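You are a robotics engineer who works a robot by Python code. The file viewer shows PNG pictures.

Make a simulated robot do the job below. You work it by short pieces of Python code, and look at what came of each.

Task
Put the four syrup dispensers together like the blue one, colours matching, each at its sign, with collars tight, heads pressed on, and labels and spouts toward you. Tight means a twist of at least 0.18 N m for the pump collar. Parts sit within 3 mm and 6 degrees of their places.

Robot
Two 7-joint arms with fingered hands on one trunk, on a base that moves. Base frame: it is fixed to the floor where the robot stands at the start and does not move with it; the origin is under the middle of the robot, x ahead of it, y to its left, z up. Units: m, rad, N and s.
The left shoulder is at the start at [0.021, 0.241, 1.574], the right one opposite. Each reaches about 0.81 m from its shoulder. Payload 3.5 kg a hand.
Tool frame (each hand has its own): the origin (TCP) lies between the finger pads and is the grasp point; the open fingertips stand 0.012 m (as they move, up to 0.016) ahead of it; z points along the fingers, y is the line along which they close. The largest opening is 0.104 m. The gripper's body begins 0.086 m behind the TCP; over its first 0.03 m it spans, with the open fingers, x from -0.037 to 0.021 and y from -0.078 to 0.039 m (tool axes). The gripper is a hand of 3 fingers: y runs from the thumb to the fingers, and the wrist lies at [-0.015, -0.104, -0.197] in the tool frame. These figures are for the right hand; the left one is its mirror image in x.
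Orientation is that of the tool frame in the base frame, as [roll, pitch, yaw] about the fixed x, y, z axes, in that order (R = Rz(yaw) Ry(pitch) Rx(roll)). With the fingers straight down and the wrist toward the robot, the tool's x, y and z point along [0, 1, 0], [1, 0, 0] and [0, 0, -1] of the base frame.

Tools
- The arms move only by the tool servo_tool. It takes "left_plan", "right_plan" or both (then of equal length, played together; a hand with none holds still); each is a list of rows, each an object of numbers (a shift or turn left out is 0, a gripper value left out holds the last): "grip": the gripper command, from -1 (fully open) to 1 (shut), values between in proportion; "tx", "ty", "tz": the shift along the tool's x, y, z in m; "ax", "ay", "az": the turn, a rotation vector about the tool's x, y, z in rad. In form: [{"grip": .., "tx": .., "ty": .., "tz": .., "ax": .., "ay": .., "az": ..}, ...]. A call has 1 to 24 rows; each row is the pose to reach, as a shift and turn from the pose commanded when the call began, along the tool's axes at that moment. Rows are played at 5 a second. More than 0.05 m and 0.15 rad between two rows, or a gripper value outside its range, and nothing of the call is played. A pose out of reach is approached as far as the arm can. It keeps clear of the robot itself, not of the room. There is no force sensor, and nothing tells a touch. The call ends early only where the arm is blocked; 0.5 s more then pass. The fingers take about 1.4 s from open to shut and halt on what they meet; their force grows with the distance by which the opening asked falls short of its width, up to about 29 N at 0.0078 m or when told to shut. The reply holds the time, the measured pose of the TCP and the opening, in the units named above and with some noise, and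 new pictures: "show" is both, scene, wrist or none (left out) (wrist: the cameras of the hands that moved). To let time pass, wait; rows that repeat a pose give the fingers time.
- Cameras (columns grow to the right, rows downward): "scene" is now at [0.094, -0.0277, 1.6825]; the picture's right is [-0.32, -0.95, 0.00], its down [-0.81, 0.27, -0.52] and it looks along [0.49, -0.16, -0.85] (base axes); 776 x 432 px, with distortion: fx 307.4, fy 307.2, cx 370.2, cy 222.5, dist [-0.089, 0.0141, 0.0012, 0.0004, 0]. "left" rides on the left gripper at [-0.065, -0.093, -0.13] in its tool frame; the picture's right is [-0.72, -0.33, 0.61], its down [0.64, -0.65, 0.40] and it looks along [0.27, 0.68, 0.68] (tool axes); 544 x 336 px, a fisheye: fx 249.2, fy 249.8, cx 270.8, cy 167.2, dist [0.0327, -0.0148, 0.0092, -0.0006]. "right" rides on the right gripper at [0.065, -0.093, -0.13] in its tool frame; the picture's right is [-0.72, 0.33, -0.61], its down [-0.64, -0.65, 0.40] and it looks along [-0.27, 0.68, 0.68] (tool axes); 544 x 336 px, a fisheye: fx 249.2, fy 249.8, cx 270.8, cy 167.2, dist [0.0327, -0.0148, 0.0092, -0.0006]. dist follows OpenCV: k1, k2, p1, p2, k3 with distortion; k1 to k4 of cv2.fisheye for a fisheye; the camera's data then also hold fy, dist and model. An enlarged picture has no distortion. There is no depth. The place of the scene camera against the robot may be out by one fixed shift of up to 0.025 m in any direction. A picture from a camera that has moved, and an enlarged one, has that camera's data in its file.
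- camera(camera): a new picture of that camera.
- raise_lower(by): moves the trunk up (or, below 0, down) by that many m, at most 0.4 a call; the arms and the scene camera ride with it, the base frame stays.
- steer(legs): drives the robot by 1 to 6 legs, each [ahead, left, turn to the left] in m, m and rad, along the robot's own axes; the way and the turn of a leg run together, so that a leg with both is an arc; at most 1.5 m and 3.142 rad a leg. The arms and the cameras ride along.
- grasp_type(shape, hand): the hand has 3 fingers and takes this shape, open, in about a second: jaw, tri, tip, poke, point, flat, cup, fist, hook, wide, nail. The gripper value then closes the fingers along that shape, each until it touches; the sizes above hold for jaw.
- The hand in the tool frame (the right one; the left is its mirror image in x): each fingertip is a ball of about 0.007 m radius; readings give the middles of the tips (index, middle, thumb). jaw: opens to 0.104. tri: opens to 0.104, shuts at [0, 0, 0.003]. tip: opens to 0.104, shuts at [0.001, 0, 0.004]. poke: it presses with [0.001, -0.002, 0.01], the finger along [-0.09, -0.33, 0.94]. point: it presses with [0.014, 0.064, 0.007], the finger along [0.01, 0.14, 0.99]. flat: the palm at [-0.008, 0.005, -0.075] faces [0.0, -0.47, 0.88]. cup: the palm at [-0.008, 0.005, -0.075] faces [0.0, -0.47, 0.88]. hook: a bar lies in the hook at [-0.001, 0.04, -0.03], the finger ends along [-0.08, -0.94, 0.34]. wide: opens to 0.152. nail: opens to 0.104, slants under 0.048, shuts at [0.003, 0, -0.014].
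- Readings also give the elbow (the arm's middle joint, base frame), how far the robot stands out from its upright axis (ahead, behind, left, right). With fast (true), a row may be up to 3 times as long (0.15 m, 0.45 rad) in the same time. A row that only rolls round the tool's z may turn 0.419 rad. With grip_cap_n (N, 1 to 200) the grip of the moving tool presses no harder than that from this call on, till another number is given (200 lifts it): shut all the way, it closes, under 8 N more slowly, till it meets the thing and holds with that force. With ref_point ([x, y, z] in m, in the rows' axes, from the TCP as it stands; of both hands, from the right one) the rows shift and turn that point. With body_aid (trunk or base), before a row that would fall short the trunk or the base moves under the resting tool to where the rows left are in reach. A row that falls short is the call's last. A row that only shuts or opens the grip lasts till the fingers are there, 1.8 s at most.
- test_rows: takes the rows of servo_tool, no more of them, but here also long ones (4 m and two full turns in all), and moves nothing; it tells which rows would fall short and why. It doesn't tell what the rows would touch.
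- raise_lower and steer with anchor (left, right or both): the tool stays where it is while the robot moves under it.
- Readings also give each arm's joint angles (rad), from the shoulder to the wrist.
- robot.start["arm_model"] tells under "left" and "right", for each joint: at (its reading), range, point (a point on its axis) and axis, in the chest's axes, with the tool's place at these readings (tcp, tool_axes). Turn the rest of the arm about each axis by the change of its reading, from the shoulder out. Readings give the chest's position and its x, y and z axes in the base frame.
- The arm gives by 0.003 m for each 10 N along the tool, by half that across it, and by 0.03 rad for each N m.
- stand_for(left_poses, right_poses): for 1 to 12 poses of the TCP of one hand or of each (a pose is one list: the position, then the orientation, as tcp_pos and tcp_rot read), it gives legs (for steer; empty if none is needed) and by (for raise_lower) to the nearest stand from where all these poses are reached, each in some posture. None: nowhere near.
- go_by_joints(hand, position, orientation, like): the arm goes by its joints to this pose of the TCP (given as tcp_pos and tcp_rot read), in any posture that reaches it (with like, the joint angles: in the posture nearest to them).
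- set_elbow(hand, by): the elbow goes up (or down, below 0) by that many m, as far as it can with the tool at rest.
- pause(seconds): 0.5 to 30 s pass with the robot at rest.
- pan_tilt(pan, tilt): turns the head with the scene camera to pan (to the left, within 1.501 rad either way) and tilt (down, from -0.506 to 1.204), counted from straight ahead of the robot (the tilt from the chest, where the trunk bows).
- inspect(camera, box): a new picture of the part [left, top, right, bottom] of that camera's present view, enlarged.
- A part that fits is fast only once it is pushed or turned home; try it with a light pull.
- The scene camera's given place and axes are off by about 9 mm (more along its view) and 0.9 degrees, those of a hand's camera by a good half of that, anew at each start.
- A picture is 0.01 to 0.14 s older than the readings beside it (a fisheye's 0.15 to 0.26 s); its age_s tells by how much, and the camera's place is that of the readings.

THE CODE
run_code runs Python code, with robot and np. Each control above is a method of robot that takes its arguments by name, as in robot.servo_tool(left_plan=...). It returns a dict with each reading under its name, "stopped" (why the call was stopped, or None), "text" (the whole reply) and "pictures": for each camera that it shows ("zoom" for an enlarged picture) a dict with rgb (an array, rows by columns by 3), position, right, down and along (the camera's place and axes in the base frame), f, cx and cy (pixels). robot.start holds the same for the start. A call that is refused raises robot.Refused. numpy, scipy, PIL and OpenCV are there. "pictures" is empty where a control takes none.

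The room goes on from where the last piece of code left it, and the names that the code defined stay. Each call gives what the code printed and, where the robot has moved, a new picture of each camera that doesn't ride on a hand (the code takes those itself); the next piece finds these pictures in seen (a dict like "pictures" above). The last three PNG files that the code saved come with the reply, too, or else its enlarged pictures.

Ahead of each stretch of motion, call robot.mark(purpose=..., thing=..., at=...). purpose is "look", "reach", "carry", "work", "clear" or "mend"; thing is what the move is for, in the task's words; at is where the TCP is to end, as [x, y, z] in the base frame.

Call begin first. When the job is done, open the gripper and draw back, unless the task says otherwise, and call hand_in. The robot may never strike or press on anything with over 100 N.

Request:
begin()

```text
The code runs in /workdir/runs/start0.
clock: 0.0
left_tcp_pos: [0.341, -0.0661, 1.1927]
left_tcp_rot: [3.141, -0.001, 1.57]
left_opening: 0.1034
left_shape: jaw
left_fingertips: [[-0.0066, 0.0579, 0.0029], [0.011, 0.0586, 0.0041], [0.0, -0.0587, 0.0023]]
left_joint angles: [0.319, -0.087, -1.072, 1.798, -0.33, -1.705, 0.997]
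left_elbow: [0.1234, 0.1924, 1.2971]
right_tcp_pos: [0.3699, -0.3816, 1.1805]
right_tcp_rot: [3.141, -0.001, 1.573]
right_opening: 0.1034
right_shape: jaw
right_fingertips: [[0.0051, 0.0573, 0.0033], [-0.0108, 0.0593, 0.0044], [0.001, -0.0592, 0.0018]]
right_joint angles: [-0.072, 1.3, -0.463, 2.053, 0.534, -0.773, 0.909]
right_elbow: [0.0387, -0.5298, 1.4802]
trunk travel left (down, up): [-0.668, 0.086]
robot x, y, heading: [0.0042, 0.0004, -0.003]
stands out: [0.446, 0.24, 0.299, 0.6]
chest position: [0.0003, -0.0007, 1.5735]
chest axes: [[1.0, 0.0, -0.0016], [0.0, 1.0, 0.0], [0.0016, 0.0, 1.0]]
head pan, tilt: [-0.321, 1.025]
at 0 s; pictures: scene
```

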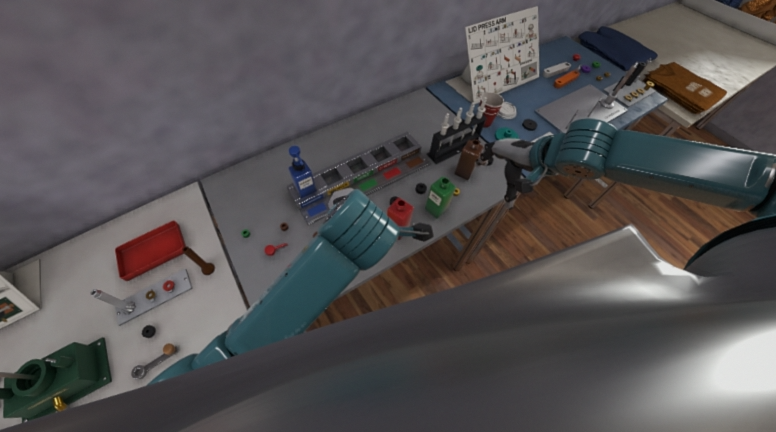

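```python
print(robot.start.keys())
for k,v in robot.start.items():
    if k not in('pictures',): print(k, v)
print({k:v for k,v in robot.start['pictures']['scene'].items() if k!='rgb'})
r=robot.inspect(camera='scene', box=[230,90,530,270])
print(r['text'])
print({k:v for k,v in r['pictures']['zoom'].items() if k!='rgb'}, r['pictures']['zoom']['rgb'].shape)
```

```text
dict_keys(['stopped', 'text', 'clock', 'left_tcp_pos', 'left_tcp_rot', 'left_opening', 'left_shape', 'left_fingertips', 'left_joint angles', 'left_elbow', 'right_tcp_pos', 'right_tcp_rot', 'right_opening', 'right_shape', 'right_fingertips', 'right_joint angles', 'right_elbow', 'trunk travel left (down, up)', 'robot x, y, heading', 'stands out', 'chest position', 'chest axes', 'head pan, tilt', 'pictures', 'arm_model'])
stopped None
text clock: 0.0
left_tcp_pos: [0.341, -0.0661, 1.1927]
left_tcp_rot: [3.141, -0.001, 1.57]
left_opening: 0.1034
left_shape: jaw
left_fingertips: [[-0.0066, 0.0579, 0.0029], [0.011, 0.0586, 0.0041], [0.0, -0.0587, 0.0023]]
left_joint angles: [0.319, -0.087, -1.072, 1.798, -0.33, -1.705, 0.997]
left_elbow: [0.1234, 0.1924, 1.2971]
right_tcp_pos: [0.3699, -0.3816, 1.1805]
right_tcp_rot: [3.141, -0.001, 1.573]
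right_opening: 0.1034
right_shape: jaw
right_fingertips: [[0.0051, 0.0573, 0.0033], [-0.0108, 0.0593, 0.0044], [0.001, -0.0592, 0.0018]]
right_joint angles: [-0.072, 1.3, -0.463, 2.053, 0.534, -0.773, 0.909]
right_elbow: [0.0387, -0.5298, 1.4802]
trunk travel left (down, up): [-0.668, 0.086]
robot x, y, heading: [0.0042, 0.0004, -0.003]
stands out: [0.446, 0.24, 0.299, 0.6]
chest position: [0.0003, -0.0007, 1.5735]
chest axes: [[1.0, 0.0, -0.0016], [0.0, 1.0, 0.0], [0.0016, 0.0, 1.0]]
head pan, tilt: [-0.321, 1.025]
clock 0.0
left_tcp_pos [0.341, -0.0661, 1.1927]
left_tcp_rot [3.141, -0.001, 1.57]
left_opening 0.1034
left_shape jaw
left_fingertips [[-0.0066, 0.0579, 0.0029], [0.011, 0.0586, 0.0041], [0.0, -0.0587, 0.0023]]
left_joint angles [0.319, -0.087, -1.072, 1.798, -0.33, -1.705, 0.997]
left_elbow [0.1234, 0.1924, 1.2971]
right_tcp_pos [0.3699, -0.3816, 1.1805]
right_tcp_rot [3.141, -0.001, 1.573]
right_opening 0.1034
right_shape jaw
right_fingertips [[0.0051, 0.0573, 0.0033], [-0.0108, 0.0593, 0.0044], [0.001, -0.0592, 0.0018]]
right_joint angles [-0.072, 1.3, -0.463, 2.053, 0.534, -0.773, 0.909]
right_elbow [0.0387, -0.5298, 1.4802]
trunk travel left (down, up) [-0.668, 0.086]
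robot x, y, heading [0.0042, 0.0004, -0.003]
stands out [0.446, 0.24, 0.299, 0.6]
chest position [0.0003, -0.0007, 1.5735]
chest axes [[1.0, 0.0, -0.0016], [0.0, 1.0, 0.0], [0.0016, 0.0, 1.0]]
head pan, tilt [-0.321, 1.025]
arm_model {'left': {'at': [0.32009, -0.08639, -1.07076, 1.79839, -0.33022, -1.70484, 0.99658], 'range': [[-1.15192, 2.96706], [-0.40143, 2.56563], [-2.56563, 2.56563], [0.03491, 2.51327], [-2.86234, 2.86234], [-2.00713, 2.00713], [-3.00197, 3.00197]], 'point': [[0.02, 0.1735, 0.0], [0.02, 0.2405, 0.0], [0.0484, 0.2327, -0.0856], [0.1269, 0.1894, -0.2788], [0.1696, 0.1071, -0.2655], [0.2358, -0.0504, -0.184], [0.2689, -0.0504, -0.2279]], 'axis': [[0.0, -1.0, 0.0], [0.9492, 0.0, 0.3147], [-0.3135, 0.0863, 0.9457], [-0.846, -0.4776, -0.2369], [-0.3494, 0.8323, -0.4304], [-0.6697, -0.5431, -0.5065], [-0.6028, -0.0009, 0.7979]], 'slides': [False, False, False, False, False, False, False], 'tcp': [0.3405, -0.0653, -0.3812], 'tool_axes': [[-0.0004, 1.0, 0.0009], [1.0, 0.0004, 0.0012], [0.0012, 0.0009, -1.0]]}, 'right': {'at': [-0.07069, 1.30044, -0.46304, 2.05198, 0.53459, -0.77231, 0.91019], 'range': [[-1.15192, 2.96706], [-0.40143, 2.56563], [-2.56563, 2.56563], [0.03491, 2.51327], [-2.86234, 2.86234], [-2.00713, 2.00713], [-3.00197, 3.00197]], 'point': [[0.02, -0.1735, 0.0], [0.02, -0.2405, 0.0], [0.0183, -0.3277, -0.0241], [0.0391, -0.5277, -0.0945], [0.1189, -0.5015, -0.1357], [0.2652, -0.3971, -0.195], [0.2984, -0.3971, -0.2389]], 'axis': [[0.0, -1.0, 0.0], [-0.9975, 0.0, 0.0706], [-0.0189, -0.9637, -0.2664], [0.5064, -0.239, 0.8285], [0.7729, 0.5517, -0.3133], [0.6305, -0.6128, 0.4764], [0.6031, 0.0004, -0.7976]], 'slides': [False, False, False, False, False, False, False], 'tcp': [0.37, -0.3819, -0.3921], 'tool_axes': [[-0.0011, 1.0, -0.0003], [1.0,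 0.0011, 0.0016], [0.0017, -0.0003, -1.0]]}}
{'position': array([ 0.094 , -0.0277,  1.6825]), 'right': array([-0.3156, -0.9489,  0.    ]), 'down': array([-0.8105,  0.2696, -0.52  ]), 'along': array([ 0.4934, -0.1641, -0.8542]), 'f': 307.4, 'cx': 370.2, 'cy': 222.5, 'fy': 307.2, 'dist': array([-0.089 ,  0.0141,  0.0012,  0.0004,  0.    ]), 'model': 'radial', 'age_s': 0.093}
2.33 times; it has an f, cx and cy of its own
{'position': array([ 0.094 , -0.0277,  1.6825]), 'right': array([-0.3156, -0.9489,  0.    ]), 'down': array([-0.8105,  0.2696, -0.52  ]), 'along': array([ 0.4934, -0.1641, -0.8542]), 'f': 716.2, 'cx': 363.4, 'cy': 322.6, 'age_s': 0.093} (436, 776, 3)
at 0 s; pictures: 002_zoom.png
```

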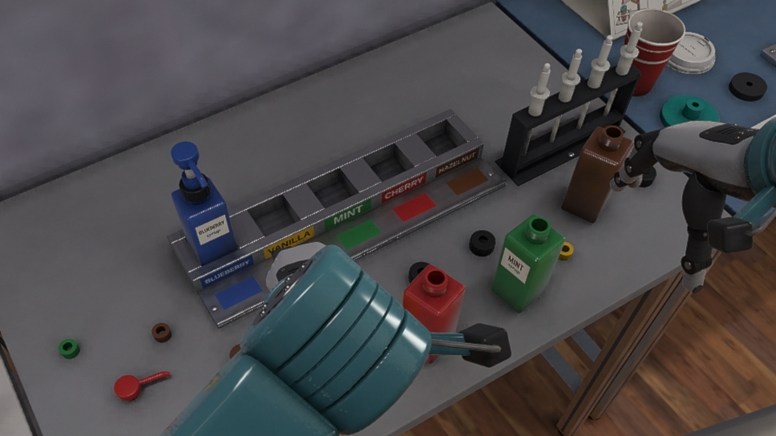

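```python
from PIL import Image
def save(p,name,scale=1):
    im=Image.fromarray(p['rgb'])
    if scale!=1: im=im.resize((int(im.width*scale),int(im.height*scale)),Image.LANCZOS)
    im.save(name)
P={}
P['s_blue']=robot.inspect(camera='scene', box=[240,135,370,235])['pictures']['zoom']
P['s_pumps']=robot.inspect(camera='scene', box=[400,90,530,190])['pictures']['zoom']
P['s_mid']=robot.inspect(camera='scene', box=[360,160,490,240])['pictures']['zoom']
for k in P: save(P[k],k+'.png',1.5)
```

```text
at 0 s; pictures: s_blue.png, s_pumps.png, s_mid.png
```

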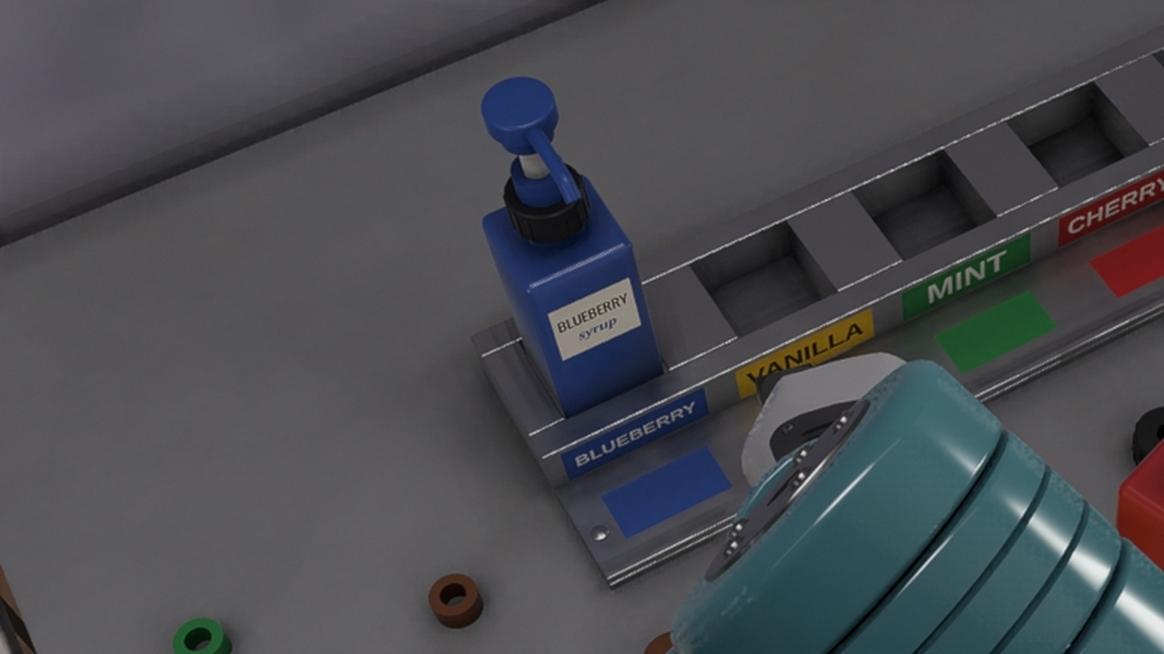

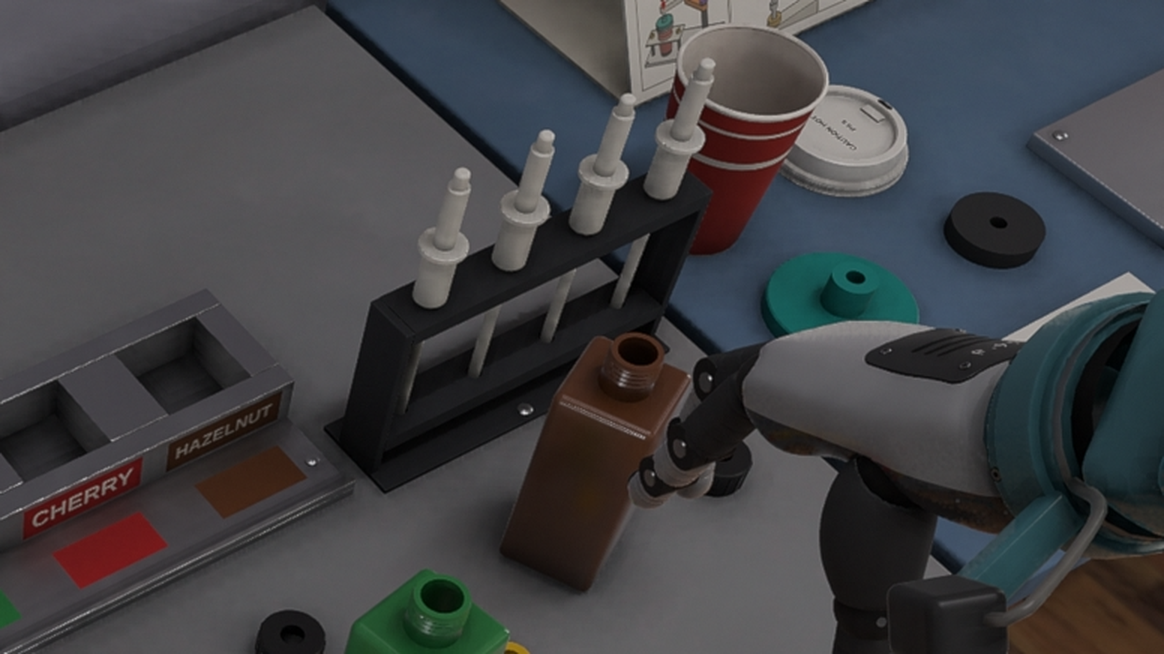

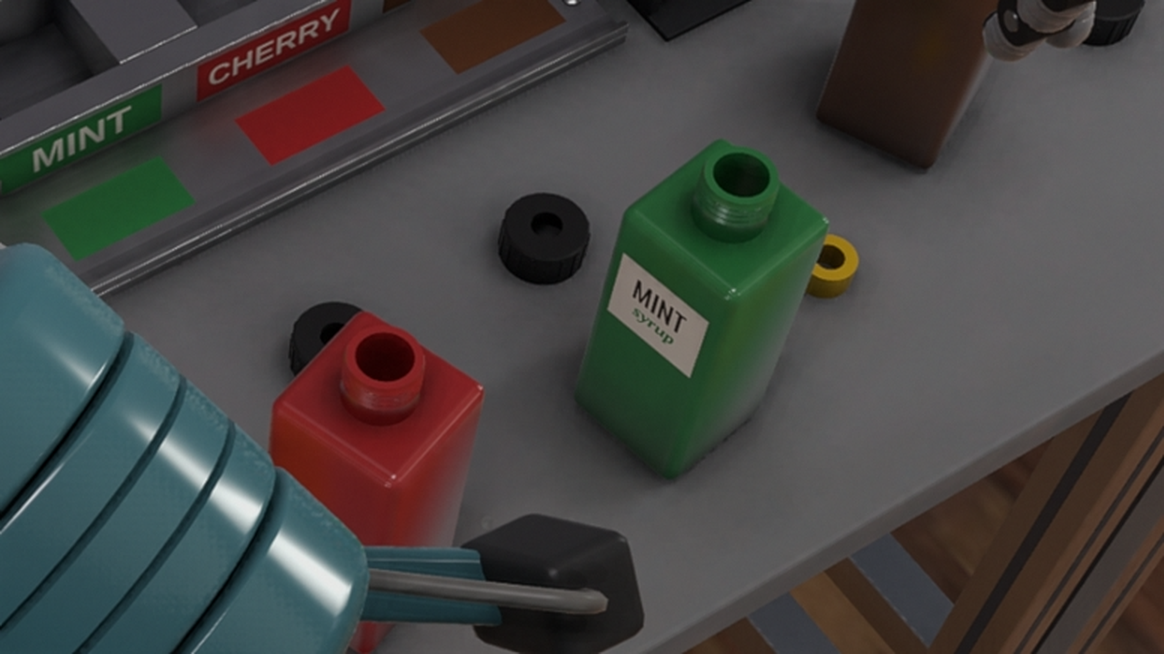

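```python
P['l0']=robot.camera(camera='left')['pictures']['left']
P['r0']=robot.camera(camera='right')['pictures']['right']
save(P['l0'],'l0.png',2);save(P['r0'],'r0.png',2)
for k in ['l0','r0']: print({a:v for a,v in P[k].items() if a!='rgb'})
```

```text
{'position': array([ 0.2467, -0.1316,  1.3216]), 'right': array([-0.3273, -0.7181, -0.6142]), 'down': array([-0.6529,  0.6418, -0.4023]), 'along': array([ 0.683 ,  0.2693, -0.6789]), 'f': 249.2, 'cx': 270.8, 'cy': 167.2, 'fy': 249.8, 'dist': array([ 0.0327, -0.0148,  0.0092, -0.0006]), 'model': 'fisheye', 'age_s': 0.191}
{'position': array([ 0.2763, -0.3166,  1.312 ]), 'right': array([ 0.3274, -0.7191,  0.613 ]), 'down': array([-0.6518, -0.6415, -0.4045]), 'along': array([ 0.6841, -0.267 , -0.6788]), 'f': 249.2, 'cx': 270.8, 'cy': 167.2, 'fy': 249.8, 'dist': array([ 0.0327, -0.0148,  0.0092, -0.0006]), 'model': 'fisheye', 'age_s': 0.234}
at 0 s; pictures: l0.png, r0.png
```

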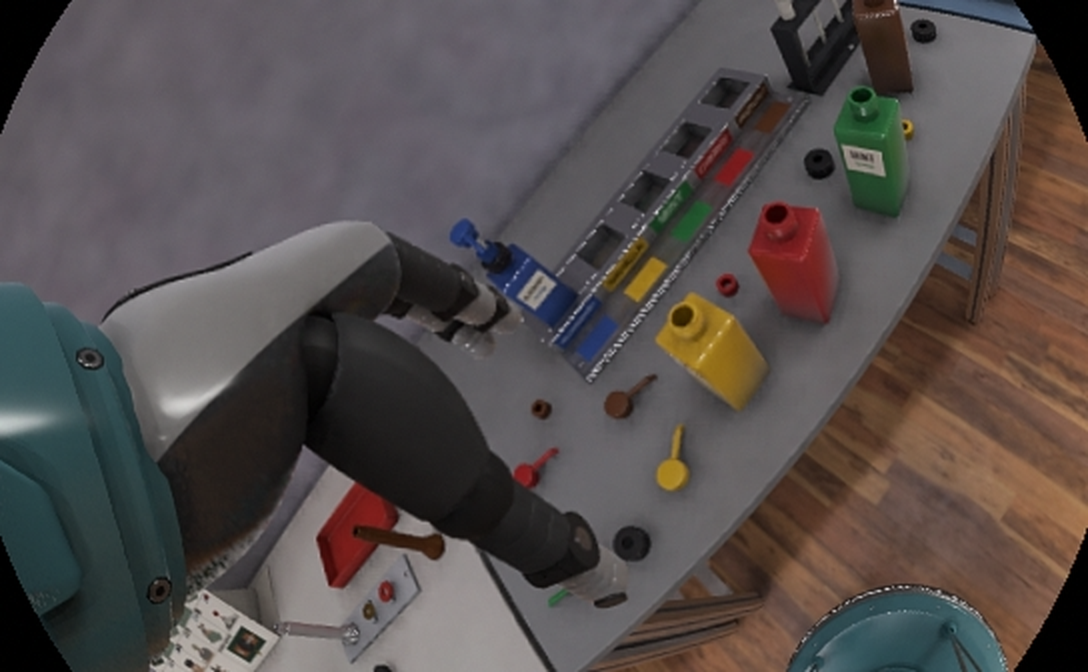

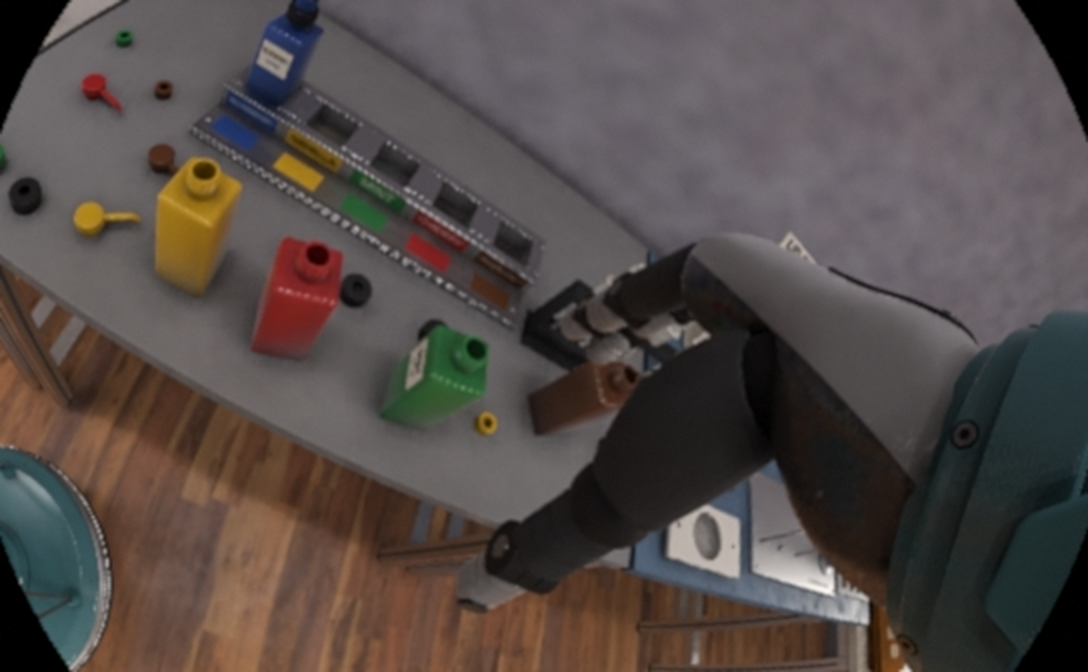

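```python
def Z(cam,box,name=None,scale=1.0):
    p=robot.inspect(camera=cam, box=list(box))['pictures']['zoom']
    if name:
        P[name]=p; save(p,name+'.png',scale)
    return p
p=Z('left',[215,95,325,195],'l_blue',2); print(p['rgb'].shape,p['f'],p['cx'],p['cy'],p['along'])
p=Z('left',[240,160,400,320],'l_heads',2); print(p['rgb'].shape,p['f'],p['cx'],p['cy'],p['along'])
p=Z('right',[0,0,180,150],'r_heads',2); print(p['rgb'].shape,p['f'],p['cx'],p['cy'],p['along'])
```

```text
(544, 544, 3) 1183.3 275.7 383.1 [ 0.683   0.2693 -0.6789]
(544, 544, 3) 680.8 98.1 21.2 [ 0.683   0.2693 -0.6789]
(544, 544, 3) 262.4 562.7 562.7 [ 0.6841 -0.267  -0.6788]
at 0 s; pictures: l_blue.png, l_heads.png, r_heads.png
```

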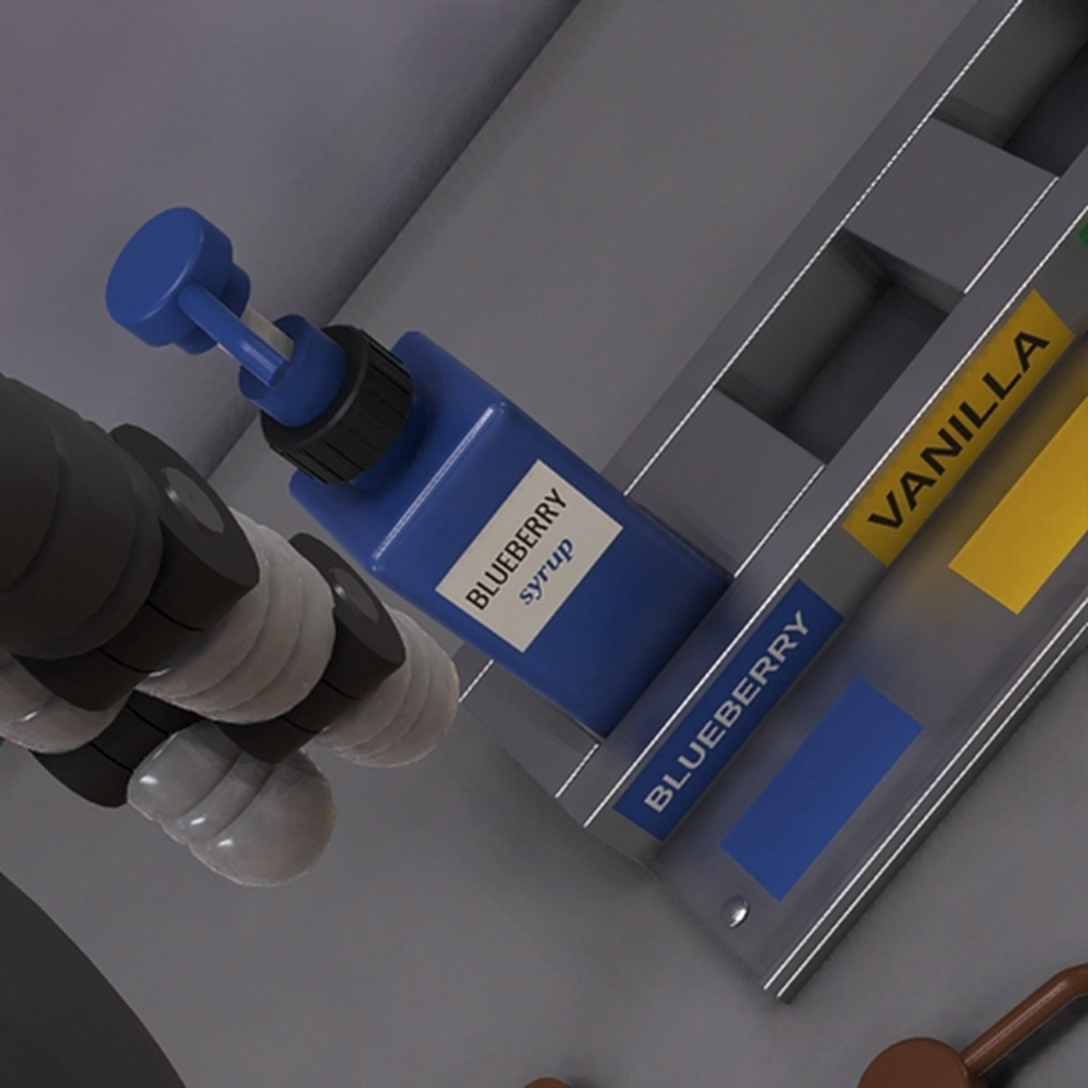

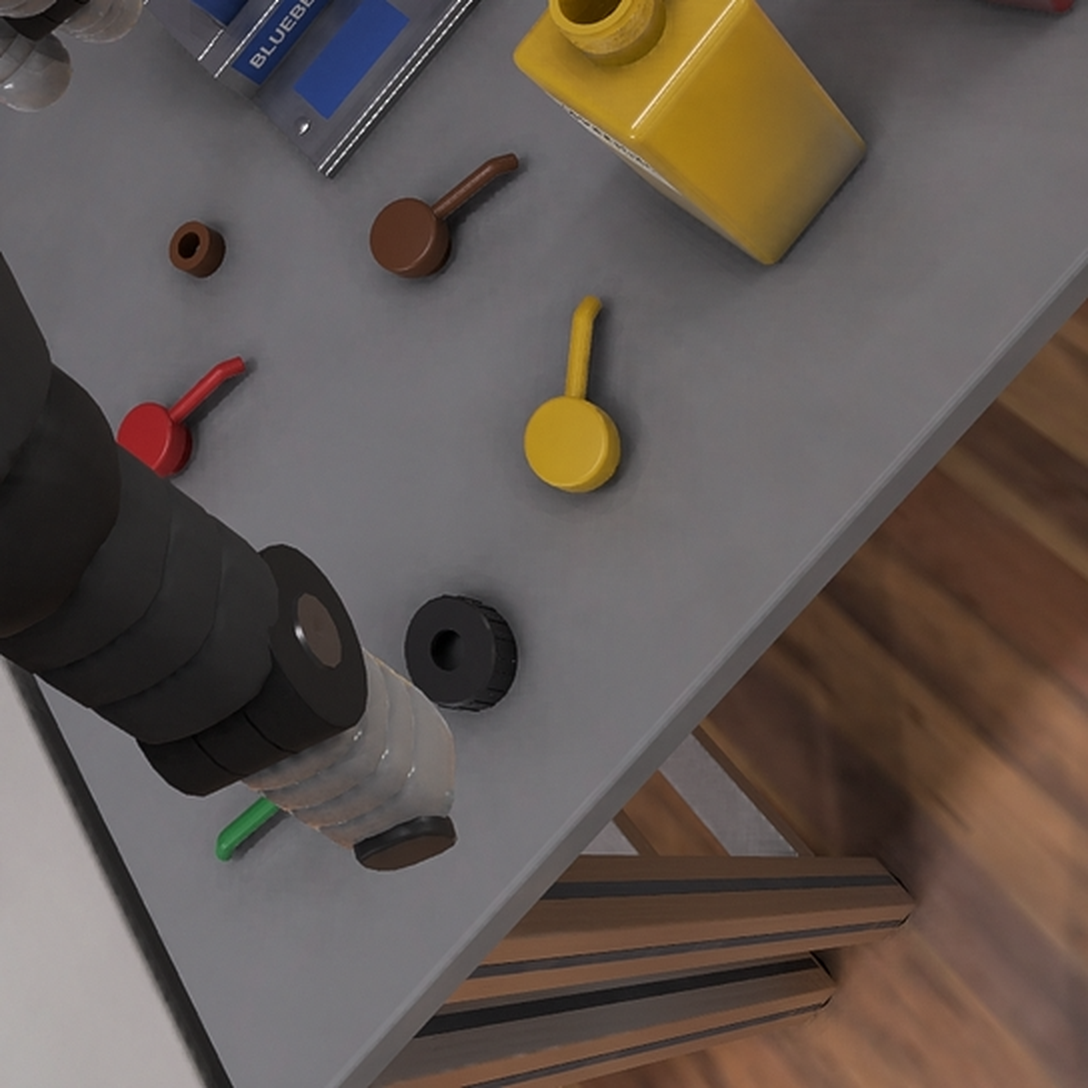

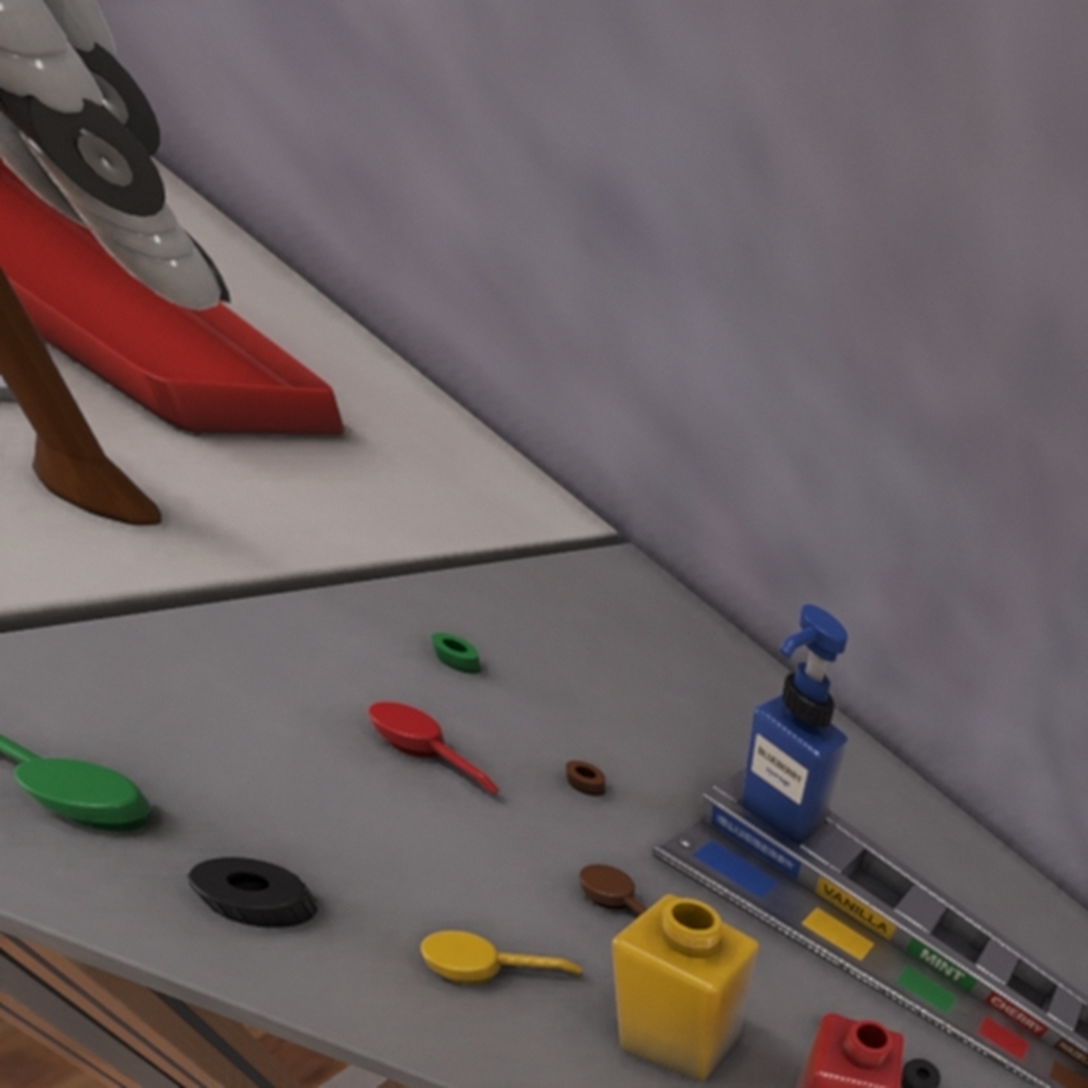

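```python
import cv2, pickle
from scipy.spatial.transform import Rotation as Rot
from scipy.optimize import least_squares
np.set_printoptions(precision=4,suppress=True,linewidth=160)
def camR(p): 
    R=np.array([p['right'],p['down'],p['along']]).T
    U,_,Vt=np.linalg.svd(R); return U@Vt
def pix2n(p,uv):
    uv=np.atleast_2d(np.array(uv,float))
    K=np.array([[p['f'],0,p['cx']],[0,p.get('fy',p['f']),p['cy']],[0,0,1]])
    m=p.get('model')
    if m=='fisheye': n=cv2.fisheye.undistortPoints(uv.reshape(-1,1,2),K,np.array(p['dist'])).reshape(-1,2)
    elif m=='radial': n=cv2.undistortPointsIter(uv.reshape(-1,1,2),K,np.array(p['dist']),None,None,(3,100,1e-10)).reshape(-1,2)
    else: n=(uv-[p['cx'],p['cy']])/p['f']
    d=np.c_[n,np.ones(len(n))]
    return d/np.linalg.norm(d,axis=1)[:,None]
def n2pix(p,X):
    X=np.atleast_2d(X)
    K=np.array([[p['f'],0,p['cx']],[0,p.get('fy',p['f']),p['cy']],[0,0,1]])
    m=p.get('model')
    if m=='fisheye':
        r=np.hypot(X[:,0],X[:,1]); th=np.arctan2(r,X[:,2]); k=p['dist']
        td=th*(1+k[0]*th**2+k[1]*th**4+k[2]*th**6+k[3]*th**8)
        return np.c_[K[0,0]*td*X[:,0]/r+K[0,2],K[1,1]*td*X[:,1]/r+K[1,2]]
    if m=='radial': return cv2.projectPoints(X.reshape(-1,1,3).astype(float),np.zeros(3),np.zeros(3),K,np.array(p['dist']))[0].reshape(-1,2)
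    return X[:,:2]/X[:,2:]*p['f']+[p['cx'],p['cy']]
def pose_of(p): return np.array(p['position']),camR(p)
def ray(p,uv):
    o,R=pose_of(p); return o,(pix2n(p,uv)@R.T)[0]
def proj(p,X):
    o,R=pose_of(p); return n2pix(p,(np.atleast_2d(X)-o)@R)
def atz(p,uv,z):
    o,d=ray(p,uv); return o+d*(z-o[2])/d[2]
def tri(obs):
    A=np.zeros((3,3));b=np.zeros(3);rs=[ray(p,uv) for p,uv in obs]
    for o,d in rs:
        M=np.eye(3)-np.outer(d,d);A+=M;b+=M@o
    X=np.linalg.solve(A,b)
    return X,[float(np.linalg.norm(np.cross(X-o,d))) for o,d in rs]
p=Z('left',[300,20,470,190],'l_right',2)
p=Z('right',[85,15,215,145],'r_rack1',2)
p=Z('right',[180,85,330,235],'r_rack2',2)
```

```text
at 0 s; pictures: l_right.png, r_rack1.png, r_rack2.png
```

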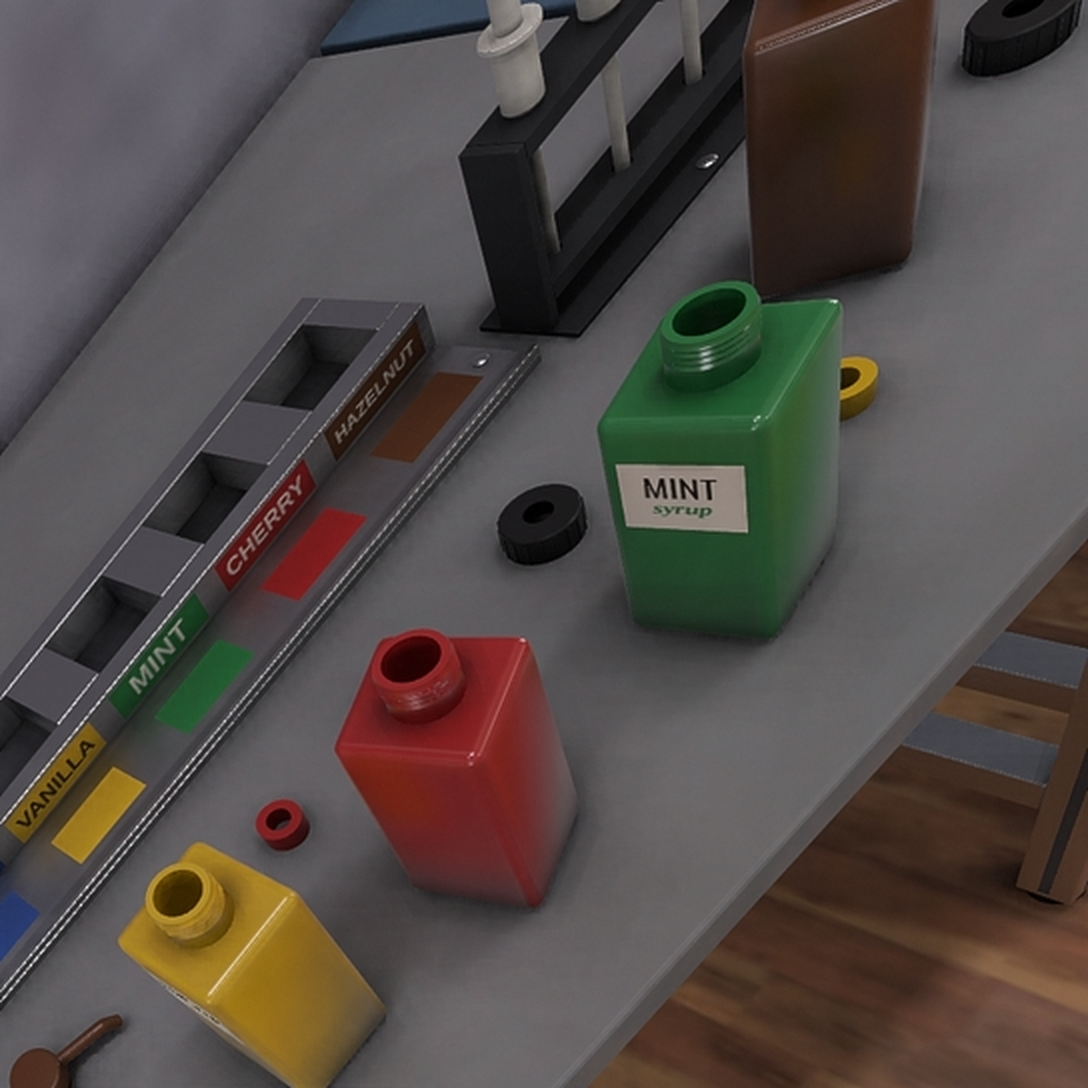

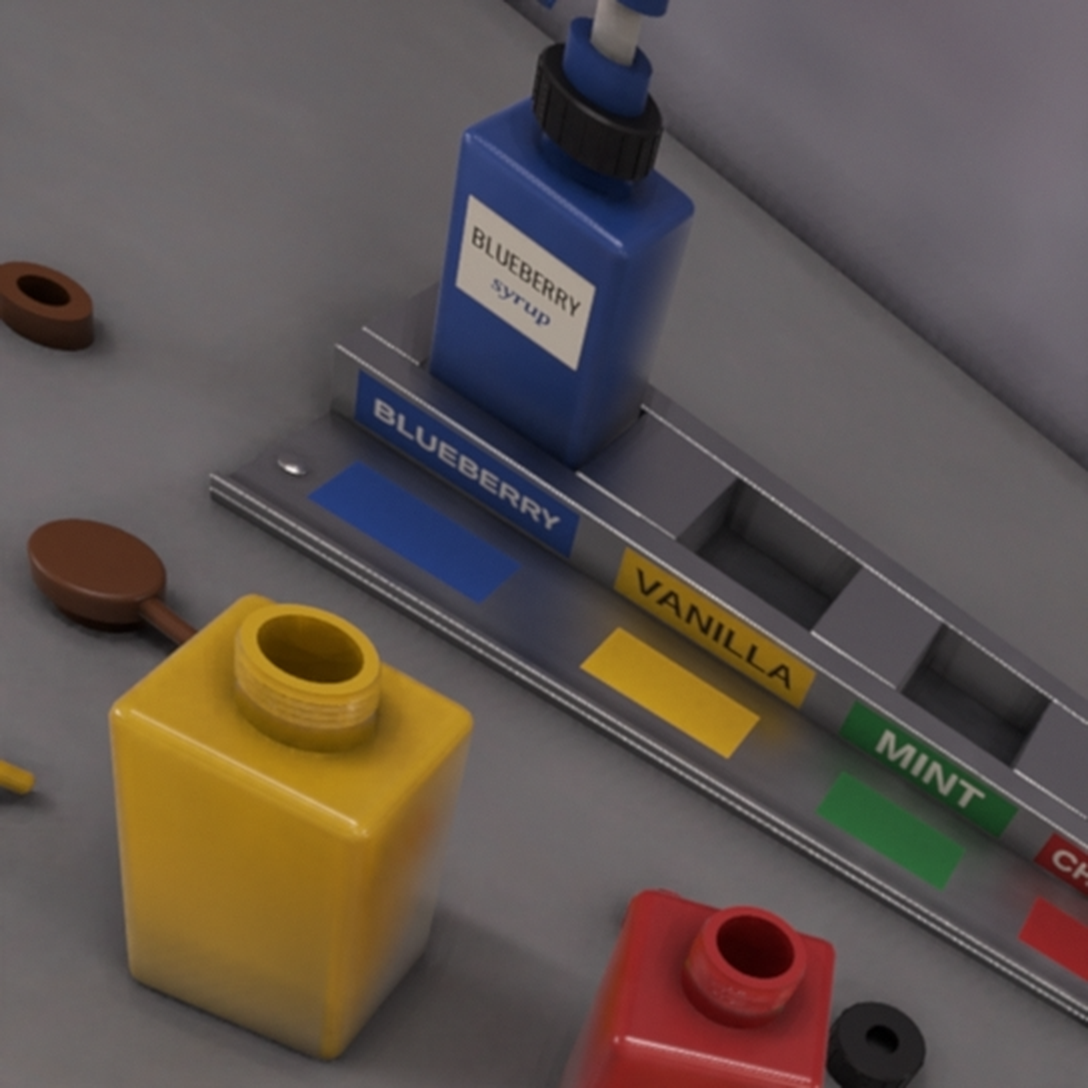

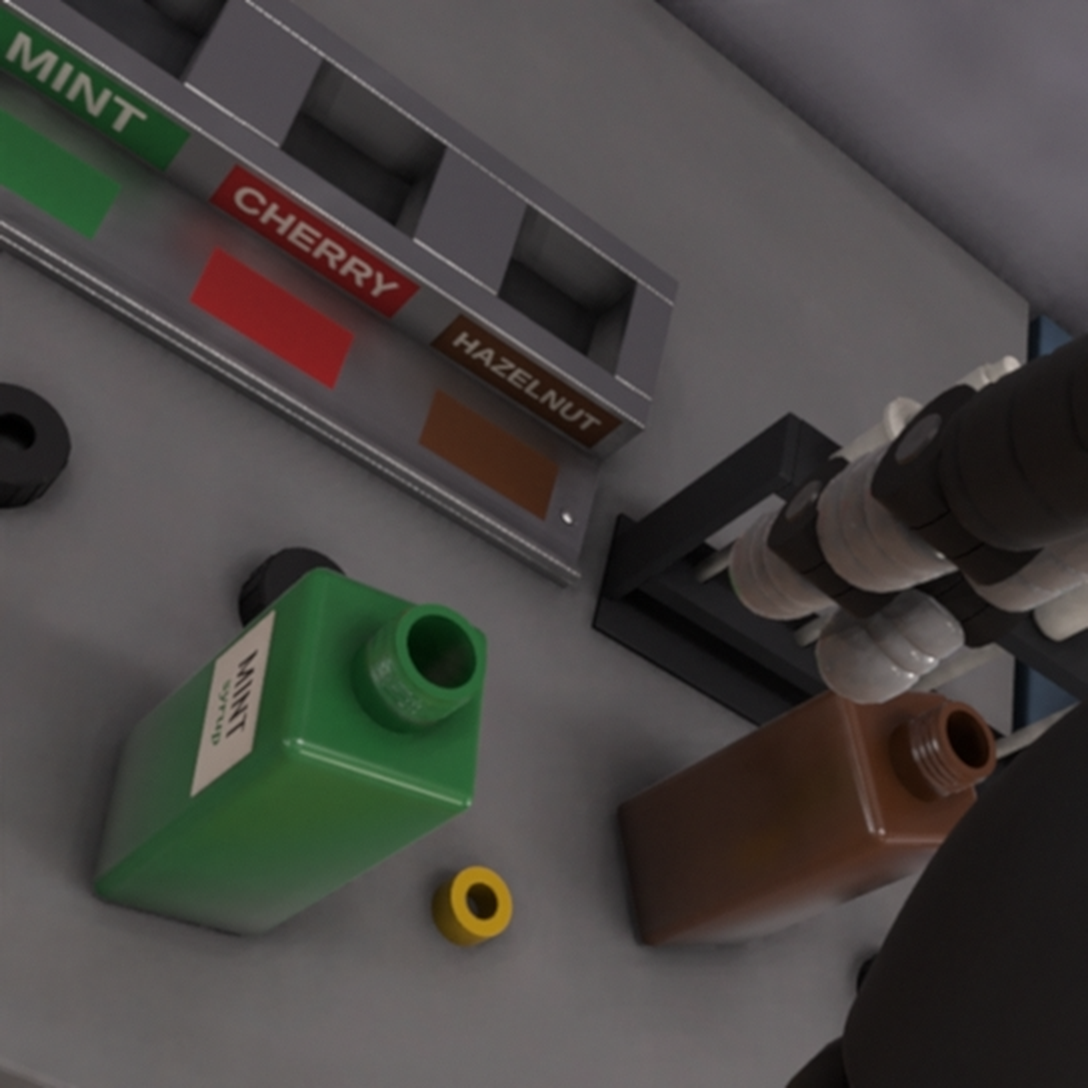

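```python
SC={'s_blue':1.5,'s_pumps':1.5,'s_mid':1.5}
def U(n,u,v):
    s=SC.get(n,2.0); return (P[n],((u+.5)/s-.5,(v+.5)/s-.5))
pts={
'screwL':[('s_blue',600,533),('l_blue',737,911),('r_rack1',291,465)],
'screwR':[('s_pumps',312,462),('l_right',482,360),('r_rack2',567,518)],
'mouthG':[('s_mid',741,174),('l_right',710,313),('r_rack2',442,650)],
'mouthR':[('s_mid',385,357),('l_right',411,660),('r_rack1',755,946)],
'mouthY':[('l_right',178,892),('r_rack1',310,649)],
'mouthB':[('s_pumps',637,351),('r_rack2',967,738)],
'ringY':[('s_mid',829,257),('r_rack2',481,901)],
'ringB':[('s_blue',454,594),('l_heads',191,246),('r_rack1',44,291)],
'blue_fl':[('s_blue',626,537),('l_blue',781,901),('r_rack1',309,497)],
'blue_fr':[('s_blue',732,486),('l_blue',923,727),('r_rack1',481,602)],
'blue_br':[('s_blue',706,448),('l_blue',862,677),('r_rack1',519,566)],
'blue_bl':[('s_blue',602,497),('l_blue',721,848),('r_rack1',358,461)],
'red_fl':[('s_mid',271,165),('l_right',299,600),('r_rack2',190,299)],
'red_fr':[('s_mid',384,110),('l_right',366,516),('r_rack2',333,389)],
'red_br':[('s_mid',348,65),('l_right',328,508),('r_rack2',353,336)],
'red_bl':[('s_mid',235,120),('l_right',263,590),('r_rack2',216,248)],
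'lab_tl':[('s_blue',547,315),('l_blue',435,589),('r_rack1',470,196)],
'lab_tr':[('s_blue',629,278),('l_blue',540,459),('r_rack1',596,286)],
'lab_br':[('s_blue',641,324),('l_blue',623,528),('r_rack1',577,371)],
'lab_bl':[('s_blue',562,361),('l_blue',523,653),('r_rack1',456,286)],
'mint_tl':[('s_mid',624,253),('l_right',616,464),('r_rack2',275,610)],
'mint_br':[('s_mid',691,377),('l_right',748,533),('r_rack2',191,796)],
'pV_fl':[('s_blue',738,337),('l_blue',823,466),('r_rack1',677,540)],
'pV_fr':[('s_blue',837,291),('l_blue',964,293),('r_rack1',812,632)],
'pV_br':[('s_blue',787,221),('l_blue',842,229),('r_rack1',862,566)],
'pV_bl':[('s_blue',690,265),('l_blue',715,388),('r_rack1',738,479)],
'pH_fl':[('s_pumps',165,416),('l_right',308,411),('r_rack2',497,295)],
'pH_fr':[('s_pumps',251,376),('l_right',378,330),('r_rack2',615,374)],
'pH_br':[('s_pumps',196,316),('l_right',302,323),('r_rack2',637,282)],
'pH_bl':[('s_pumps',114,354),('l_right',243,400),('r_rack2',527,205)],
'headBlue':[('s_blue',518,103),('l_blue',155,265)],
'col1':[('s_mid',546,223),('l_right',538,512)],
}
for k,v in pts.items():
    X,e=tri([U(*o) for o in v]); print(k,X,np.round(np.array(e)*1000,1))
```

```text
screwL [0.639  0.01   0.8578] [18.3 17.6  8. ]
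screwR [ 0.8002 -0.468   0.7977] [18.2 10.   8.5]
mouthG [ 0.569  -0.4118  0.958 ] [16.9  8.3  8.8]
mouthR [ 0.5152 -0.2477  0.9835] [18.3 13.8  6.4]
mouthY [ 0.5093 -0.1158  0.9595] [0.6 0.6]
mouthB [ 0.7087 -0.6037  0.9408] [8.5 8.5]
ringY [ 0.5667 -0.4789  0.8861] [11.4 11.4]
ringB [0.6208 0.0821 0.8669] [17.6 17.8  8.3]
blue_fl [ 0.634  -0.0014  0.8559] [18.4 18.   7.7]
blue_fr [ 0.65   -0.0575  0.8527] [18.6 18.   6.9]
blue_br [ 0.6776 -0.0507  0.8516] [18.6 17.4  7. ]
blue_bl [0.6615 0.0054 0.8557] [18.5 18.5  7.5]
red_fl [ 0.7231 -0.2874  0.8291] [19.8 15.   6.2]
red_fr [ 0.7473 -0.3502  0.8179] [19.1 13.2  7. ]
red_br [ 0.7762 -0.3434  0.8181] [20.1 13.9  7. ]
red_bl [ 0.7538 -0.2812  0.8264] [20.5 15.7  5.9]
lab_tl [0.6995 0.0062 0.9567] [18.1 16.9  6.7]
lab_tr [ 0.7106 -0.0341  0.9555] [18.5 17.   5.7]
lab_br [ 0.7106 -0.0341  0.9197] [19.1 17.7  6.5]
lab_bl [0.6985 0.006  0.9219] [18.5 17.5  6.9]
mint_tl [ 0.5701 -0.371   0.9234] [18.2 10.8  8.1]
mint_br [ 0.526  -0.3859  0.8916] [19.  12.3  7.8]
pV_fl [ 0.7236 -0.0799  0.8753] [19.6 18.2  6.5]
pV_fr [ 0.7418 -0.1367  0.8702] [19.5 17.   6. ]
pV_br [ 0.7961 -0.1233  0.8709] [20.2 17.7  6.1]
pV_bl [ 0.7788 -0.0674  0.8745] [19.9 18.   6.7]
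pH_fl [ 0.8289 -0.3774  0.8399] [18.1 12.4  6.5]
pH_fr [ 0.8504 -0.4425  0.8326] [18.2 11.4  7. ]
pH_br [ 0.9052 -0.427   0.8371] [18.8 12.1  7.1]
pH_bl [ 0.883  -0.3644  0.8429] [19.2 13.2  6.4]
headBlue [ 0.7217 -0.0085  1.0689] [16.9 16.9]
col1 [ 0.8058 -0.4849  0.6318] [11.5 11.5]
at 0 s; pictures: none, as the robot has not moved
```

```python
pts.pop('col1')
def camof(n): return {'s':'scene','l':'left','r':'right'}[n[0]]
def ba0():
    names=list(pts); X0=np.array([tri([U(*o) for o in pts[k]])[0] for k in names])
    obs=[(i,camof(o[0]),U(*o)) for i,k in enumerate(names) for o in pts[k]]
    obs=[(i,c,pose_of(p),pix2n(p,uv)[0]) for i,c,(p,uv) in obs]
    ci={'scene':0,'left':1,'right':2}
    flat1=[names.index(k) for k in names if k[:4] in('blue','red_')]
    flat2=[names.index(k) for k in names if k[:2] in('pV','pH')]
    flat3=[names.index(k) for k in names if k[:5]=='mouth']
    def f(x):
        c=x[:18].reshape(3,6);X=x[18:].reshape(-1,3);r=[]
        for i,cn,(o,R),d in obs:
            cc=c[ci[cn]]; R2=R@Rot.from_rotvec(cc[3:]).as_matrix(); v=(X[i]-o-cc[:3])@R2; v/=np.linalg.norm(v)
            r+=list((v-d)/0.0008)
        r+=list(c[0,:3]/0.016)+list(c[0,3:]/0.009)+list(c[1:,:3].ravel()/0.003)+list(c[1:,3:].ravel()/0.006)
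        for fl in(flat1,flat2,flat3): r+=list((X[fl,2]-X[fl,2].mean())/0.0003)
        return np.array(r)
    s=least_squares(f,np.r_[np.zeros(18),X0.ravel()],loss='soft_l1')
    print(s.x[:18].reshape(3,6), np.sqrt(np.mean(s.fun**2)))
    for k,X in zip(names,s.x[18:].reshape(-1,3)): print(k,X)
    return s
s0=ba0()
```

```text
[[-0.0209  0.0227  0.0101 -0.0074 -0.0019 -0.0006]
 [-0.0004 -0.0027 -0.0003  0.0076  0.0043  0.0006]
 [ 0.0009  0.0018  0.      0.002  -0.0013 -0.0026]] 0.4180201642538975
screwL [0.6566 0.0274 0.8251]
screwR [ 0.7676 -0.4498  0.8241]
mouthG [ 0.5489 -0.3975  0.9746]
mouthR [ 0.5143 -0.2431  0.9746]
mouthY [ 0.4992 -0.1223  0.9746]
mouthB [ 0.6646 -0.5651  0.9746]
ringY [ 0.5904 -0.4922  0.8315]
ringB [0.6402 0.1057 0.831 ]
blue_fl [0.6509 0.0151 0.8236]
blue_fr [ 0.6653 -0.045   0.8236]
blue_br [ 0.6933 -0.0382  0.8236]
blue_bl [0.6799 0.0223 0.8236]
red_fl [ 0.7205 -0.2825  0.8236]
red_fr [ 0.7349 -0.3428  0.8236]
red_br [ 0.7634 -0.336   0.8236]
red_bl [ 0.749  -0.2758  0.8236]
lab_tl [0.7152 0.021  0.9353]
lab_tr [ 0.7241 -0.022   0.9365]
lab_br [ 0.7255 -0.0215  0.8977]
lab_bl [0.7152 0.0212 0.8978]
mint_tl [ 0.5581 -0.3626  0.9301]
mint_br [ 0.5183 -0.3794  0.8927]
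pV_fl [ 0.7369 -0.0698  0.8536]
pV_fr [ 0.7506 -0.1294  0.8536]
pV_br [ 0.8072 -0.1154  0.8537]
pV_bl [ 0.7932 -0.057   0.8536]
pH_fl [ 0.8072 -0.3671  0.8536]
pH_fr [ 0.82   -0.4271  0.8536]
pH_br [ 0.8777 -0.4138  0.8537]
pH_bl [ 0.8627 -0.355   0.8536]
headBlue [0.7484 0.0059 1.0417]
at 0 s; pictures: none, as the robot has not moved
```

```python
c0=s0.x[:18].reshape(3,6)
for n in P: P[n]['cam']=camof(n)
P['s0']=robot.camera(camera='scene')['pictures']['scene'];P['s0']['cam']='scene'
CAL0={'scene':c0[0],'left':c0[1],'right':c0[2]}
def pose_of(p):
    c=CAL0[p['cam']]; return np.array(p['position'])+c[:3],camR(p)@Rot.from_rotvec(c[3:]).as_matrix()
def ortho(p,z,xr=(0.25,1.05),yr=(-0.85,0.45),res=0.001):
    xs=np.arange(xr[1],xr[0],-res);ys=np.arange(yr[1],yr[0],-res)
    Xg,Yg=np.meshgrid(xs,ys,indexing='ij')
    uv=proj(p,np.c_[Xg.ravel(),Yg.ravel(),np.full(Xg.size,z)]).astype(np.float32)
    im=cv2.remap(p['rgb'],uv[:,0].reshape(Xg.shape),uv[:,1].reshape(Xg.shape),cv2.INTER_CUBIC)
    for x in np.arange(np.ceil(xr[0]*10)/10,xr[1],0.1):
        r=int(round((xr[1]-x)/res)); cv2.line(im,(0,r),(im.shape[1],r),(0,255,255),1); cv2.putText(im,'%.1f'%x,(2,r-2),0,0.5,(255,255,0),1)
    for y in np.arange(np.ceil(yr[0]*10)/10,yr[1],0.1):
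        c=int(round((yr[1]-y)/res)); cv2.line(im,(c,0),(c,im.shape[0]),(0,255,255),1); cv2.putText(im,'%.1f'%y,(c+2,14),0,0.5,(255,255,0),1)
    return im
for n in['s0','l0','r0']: Image.fromarray(ortho(P[n],0.82)).save('o_'+n+'.png')
```

```text
at 0 s; pictures: o_s0.png, o_l0.png, o_r0.png
```

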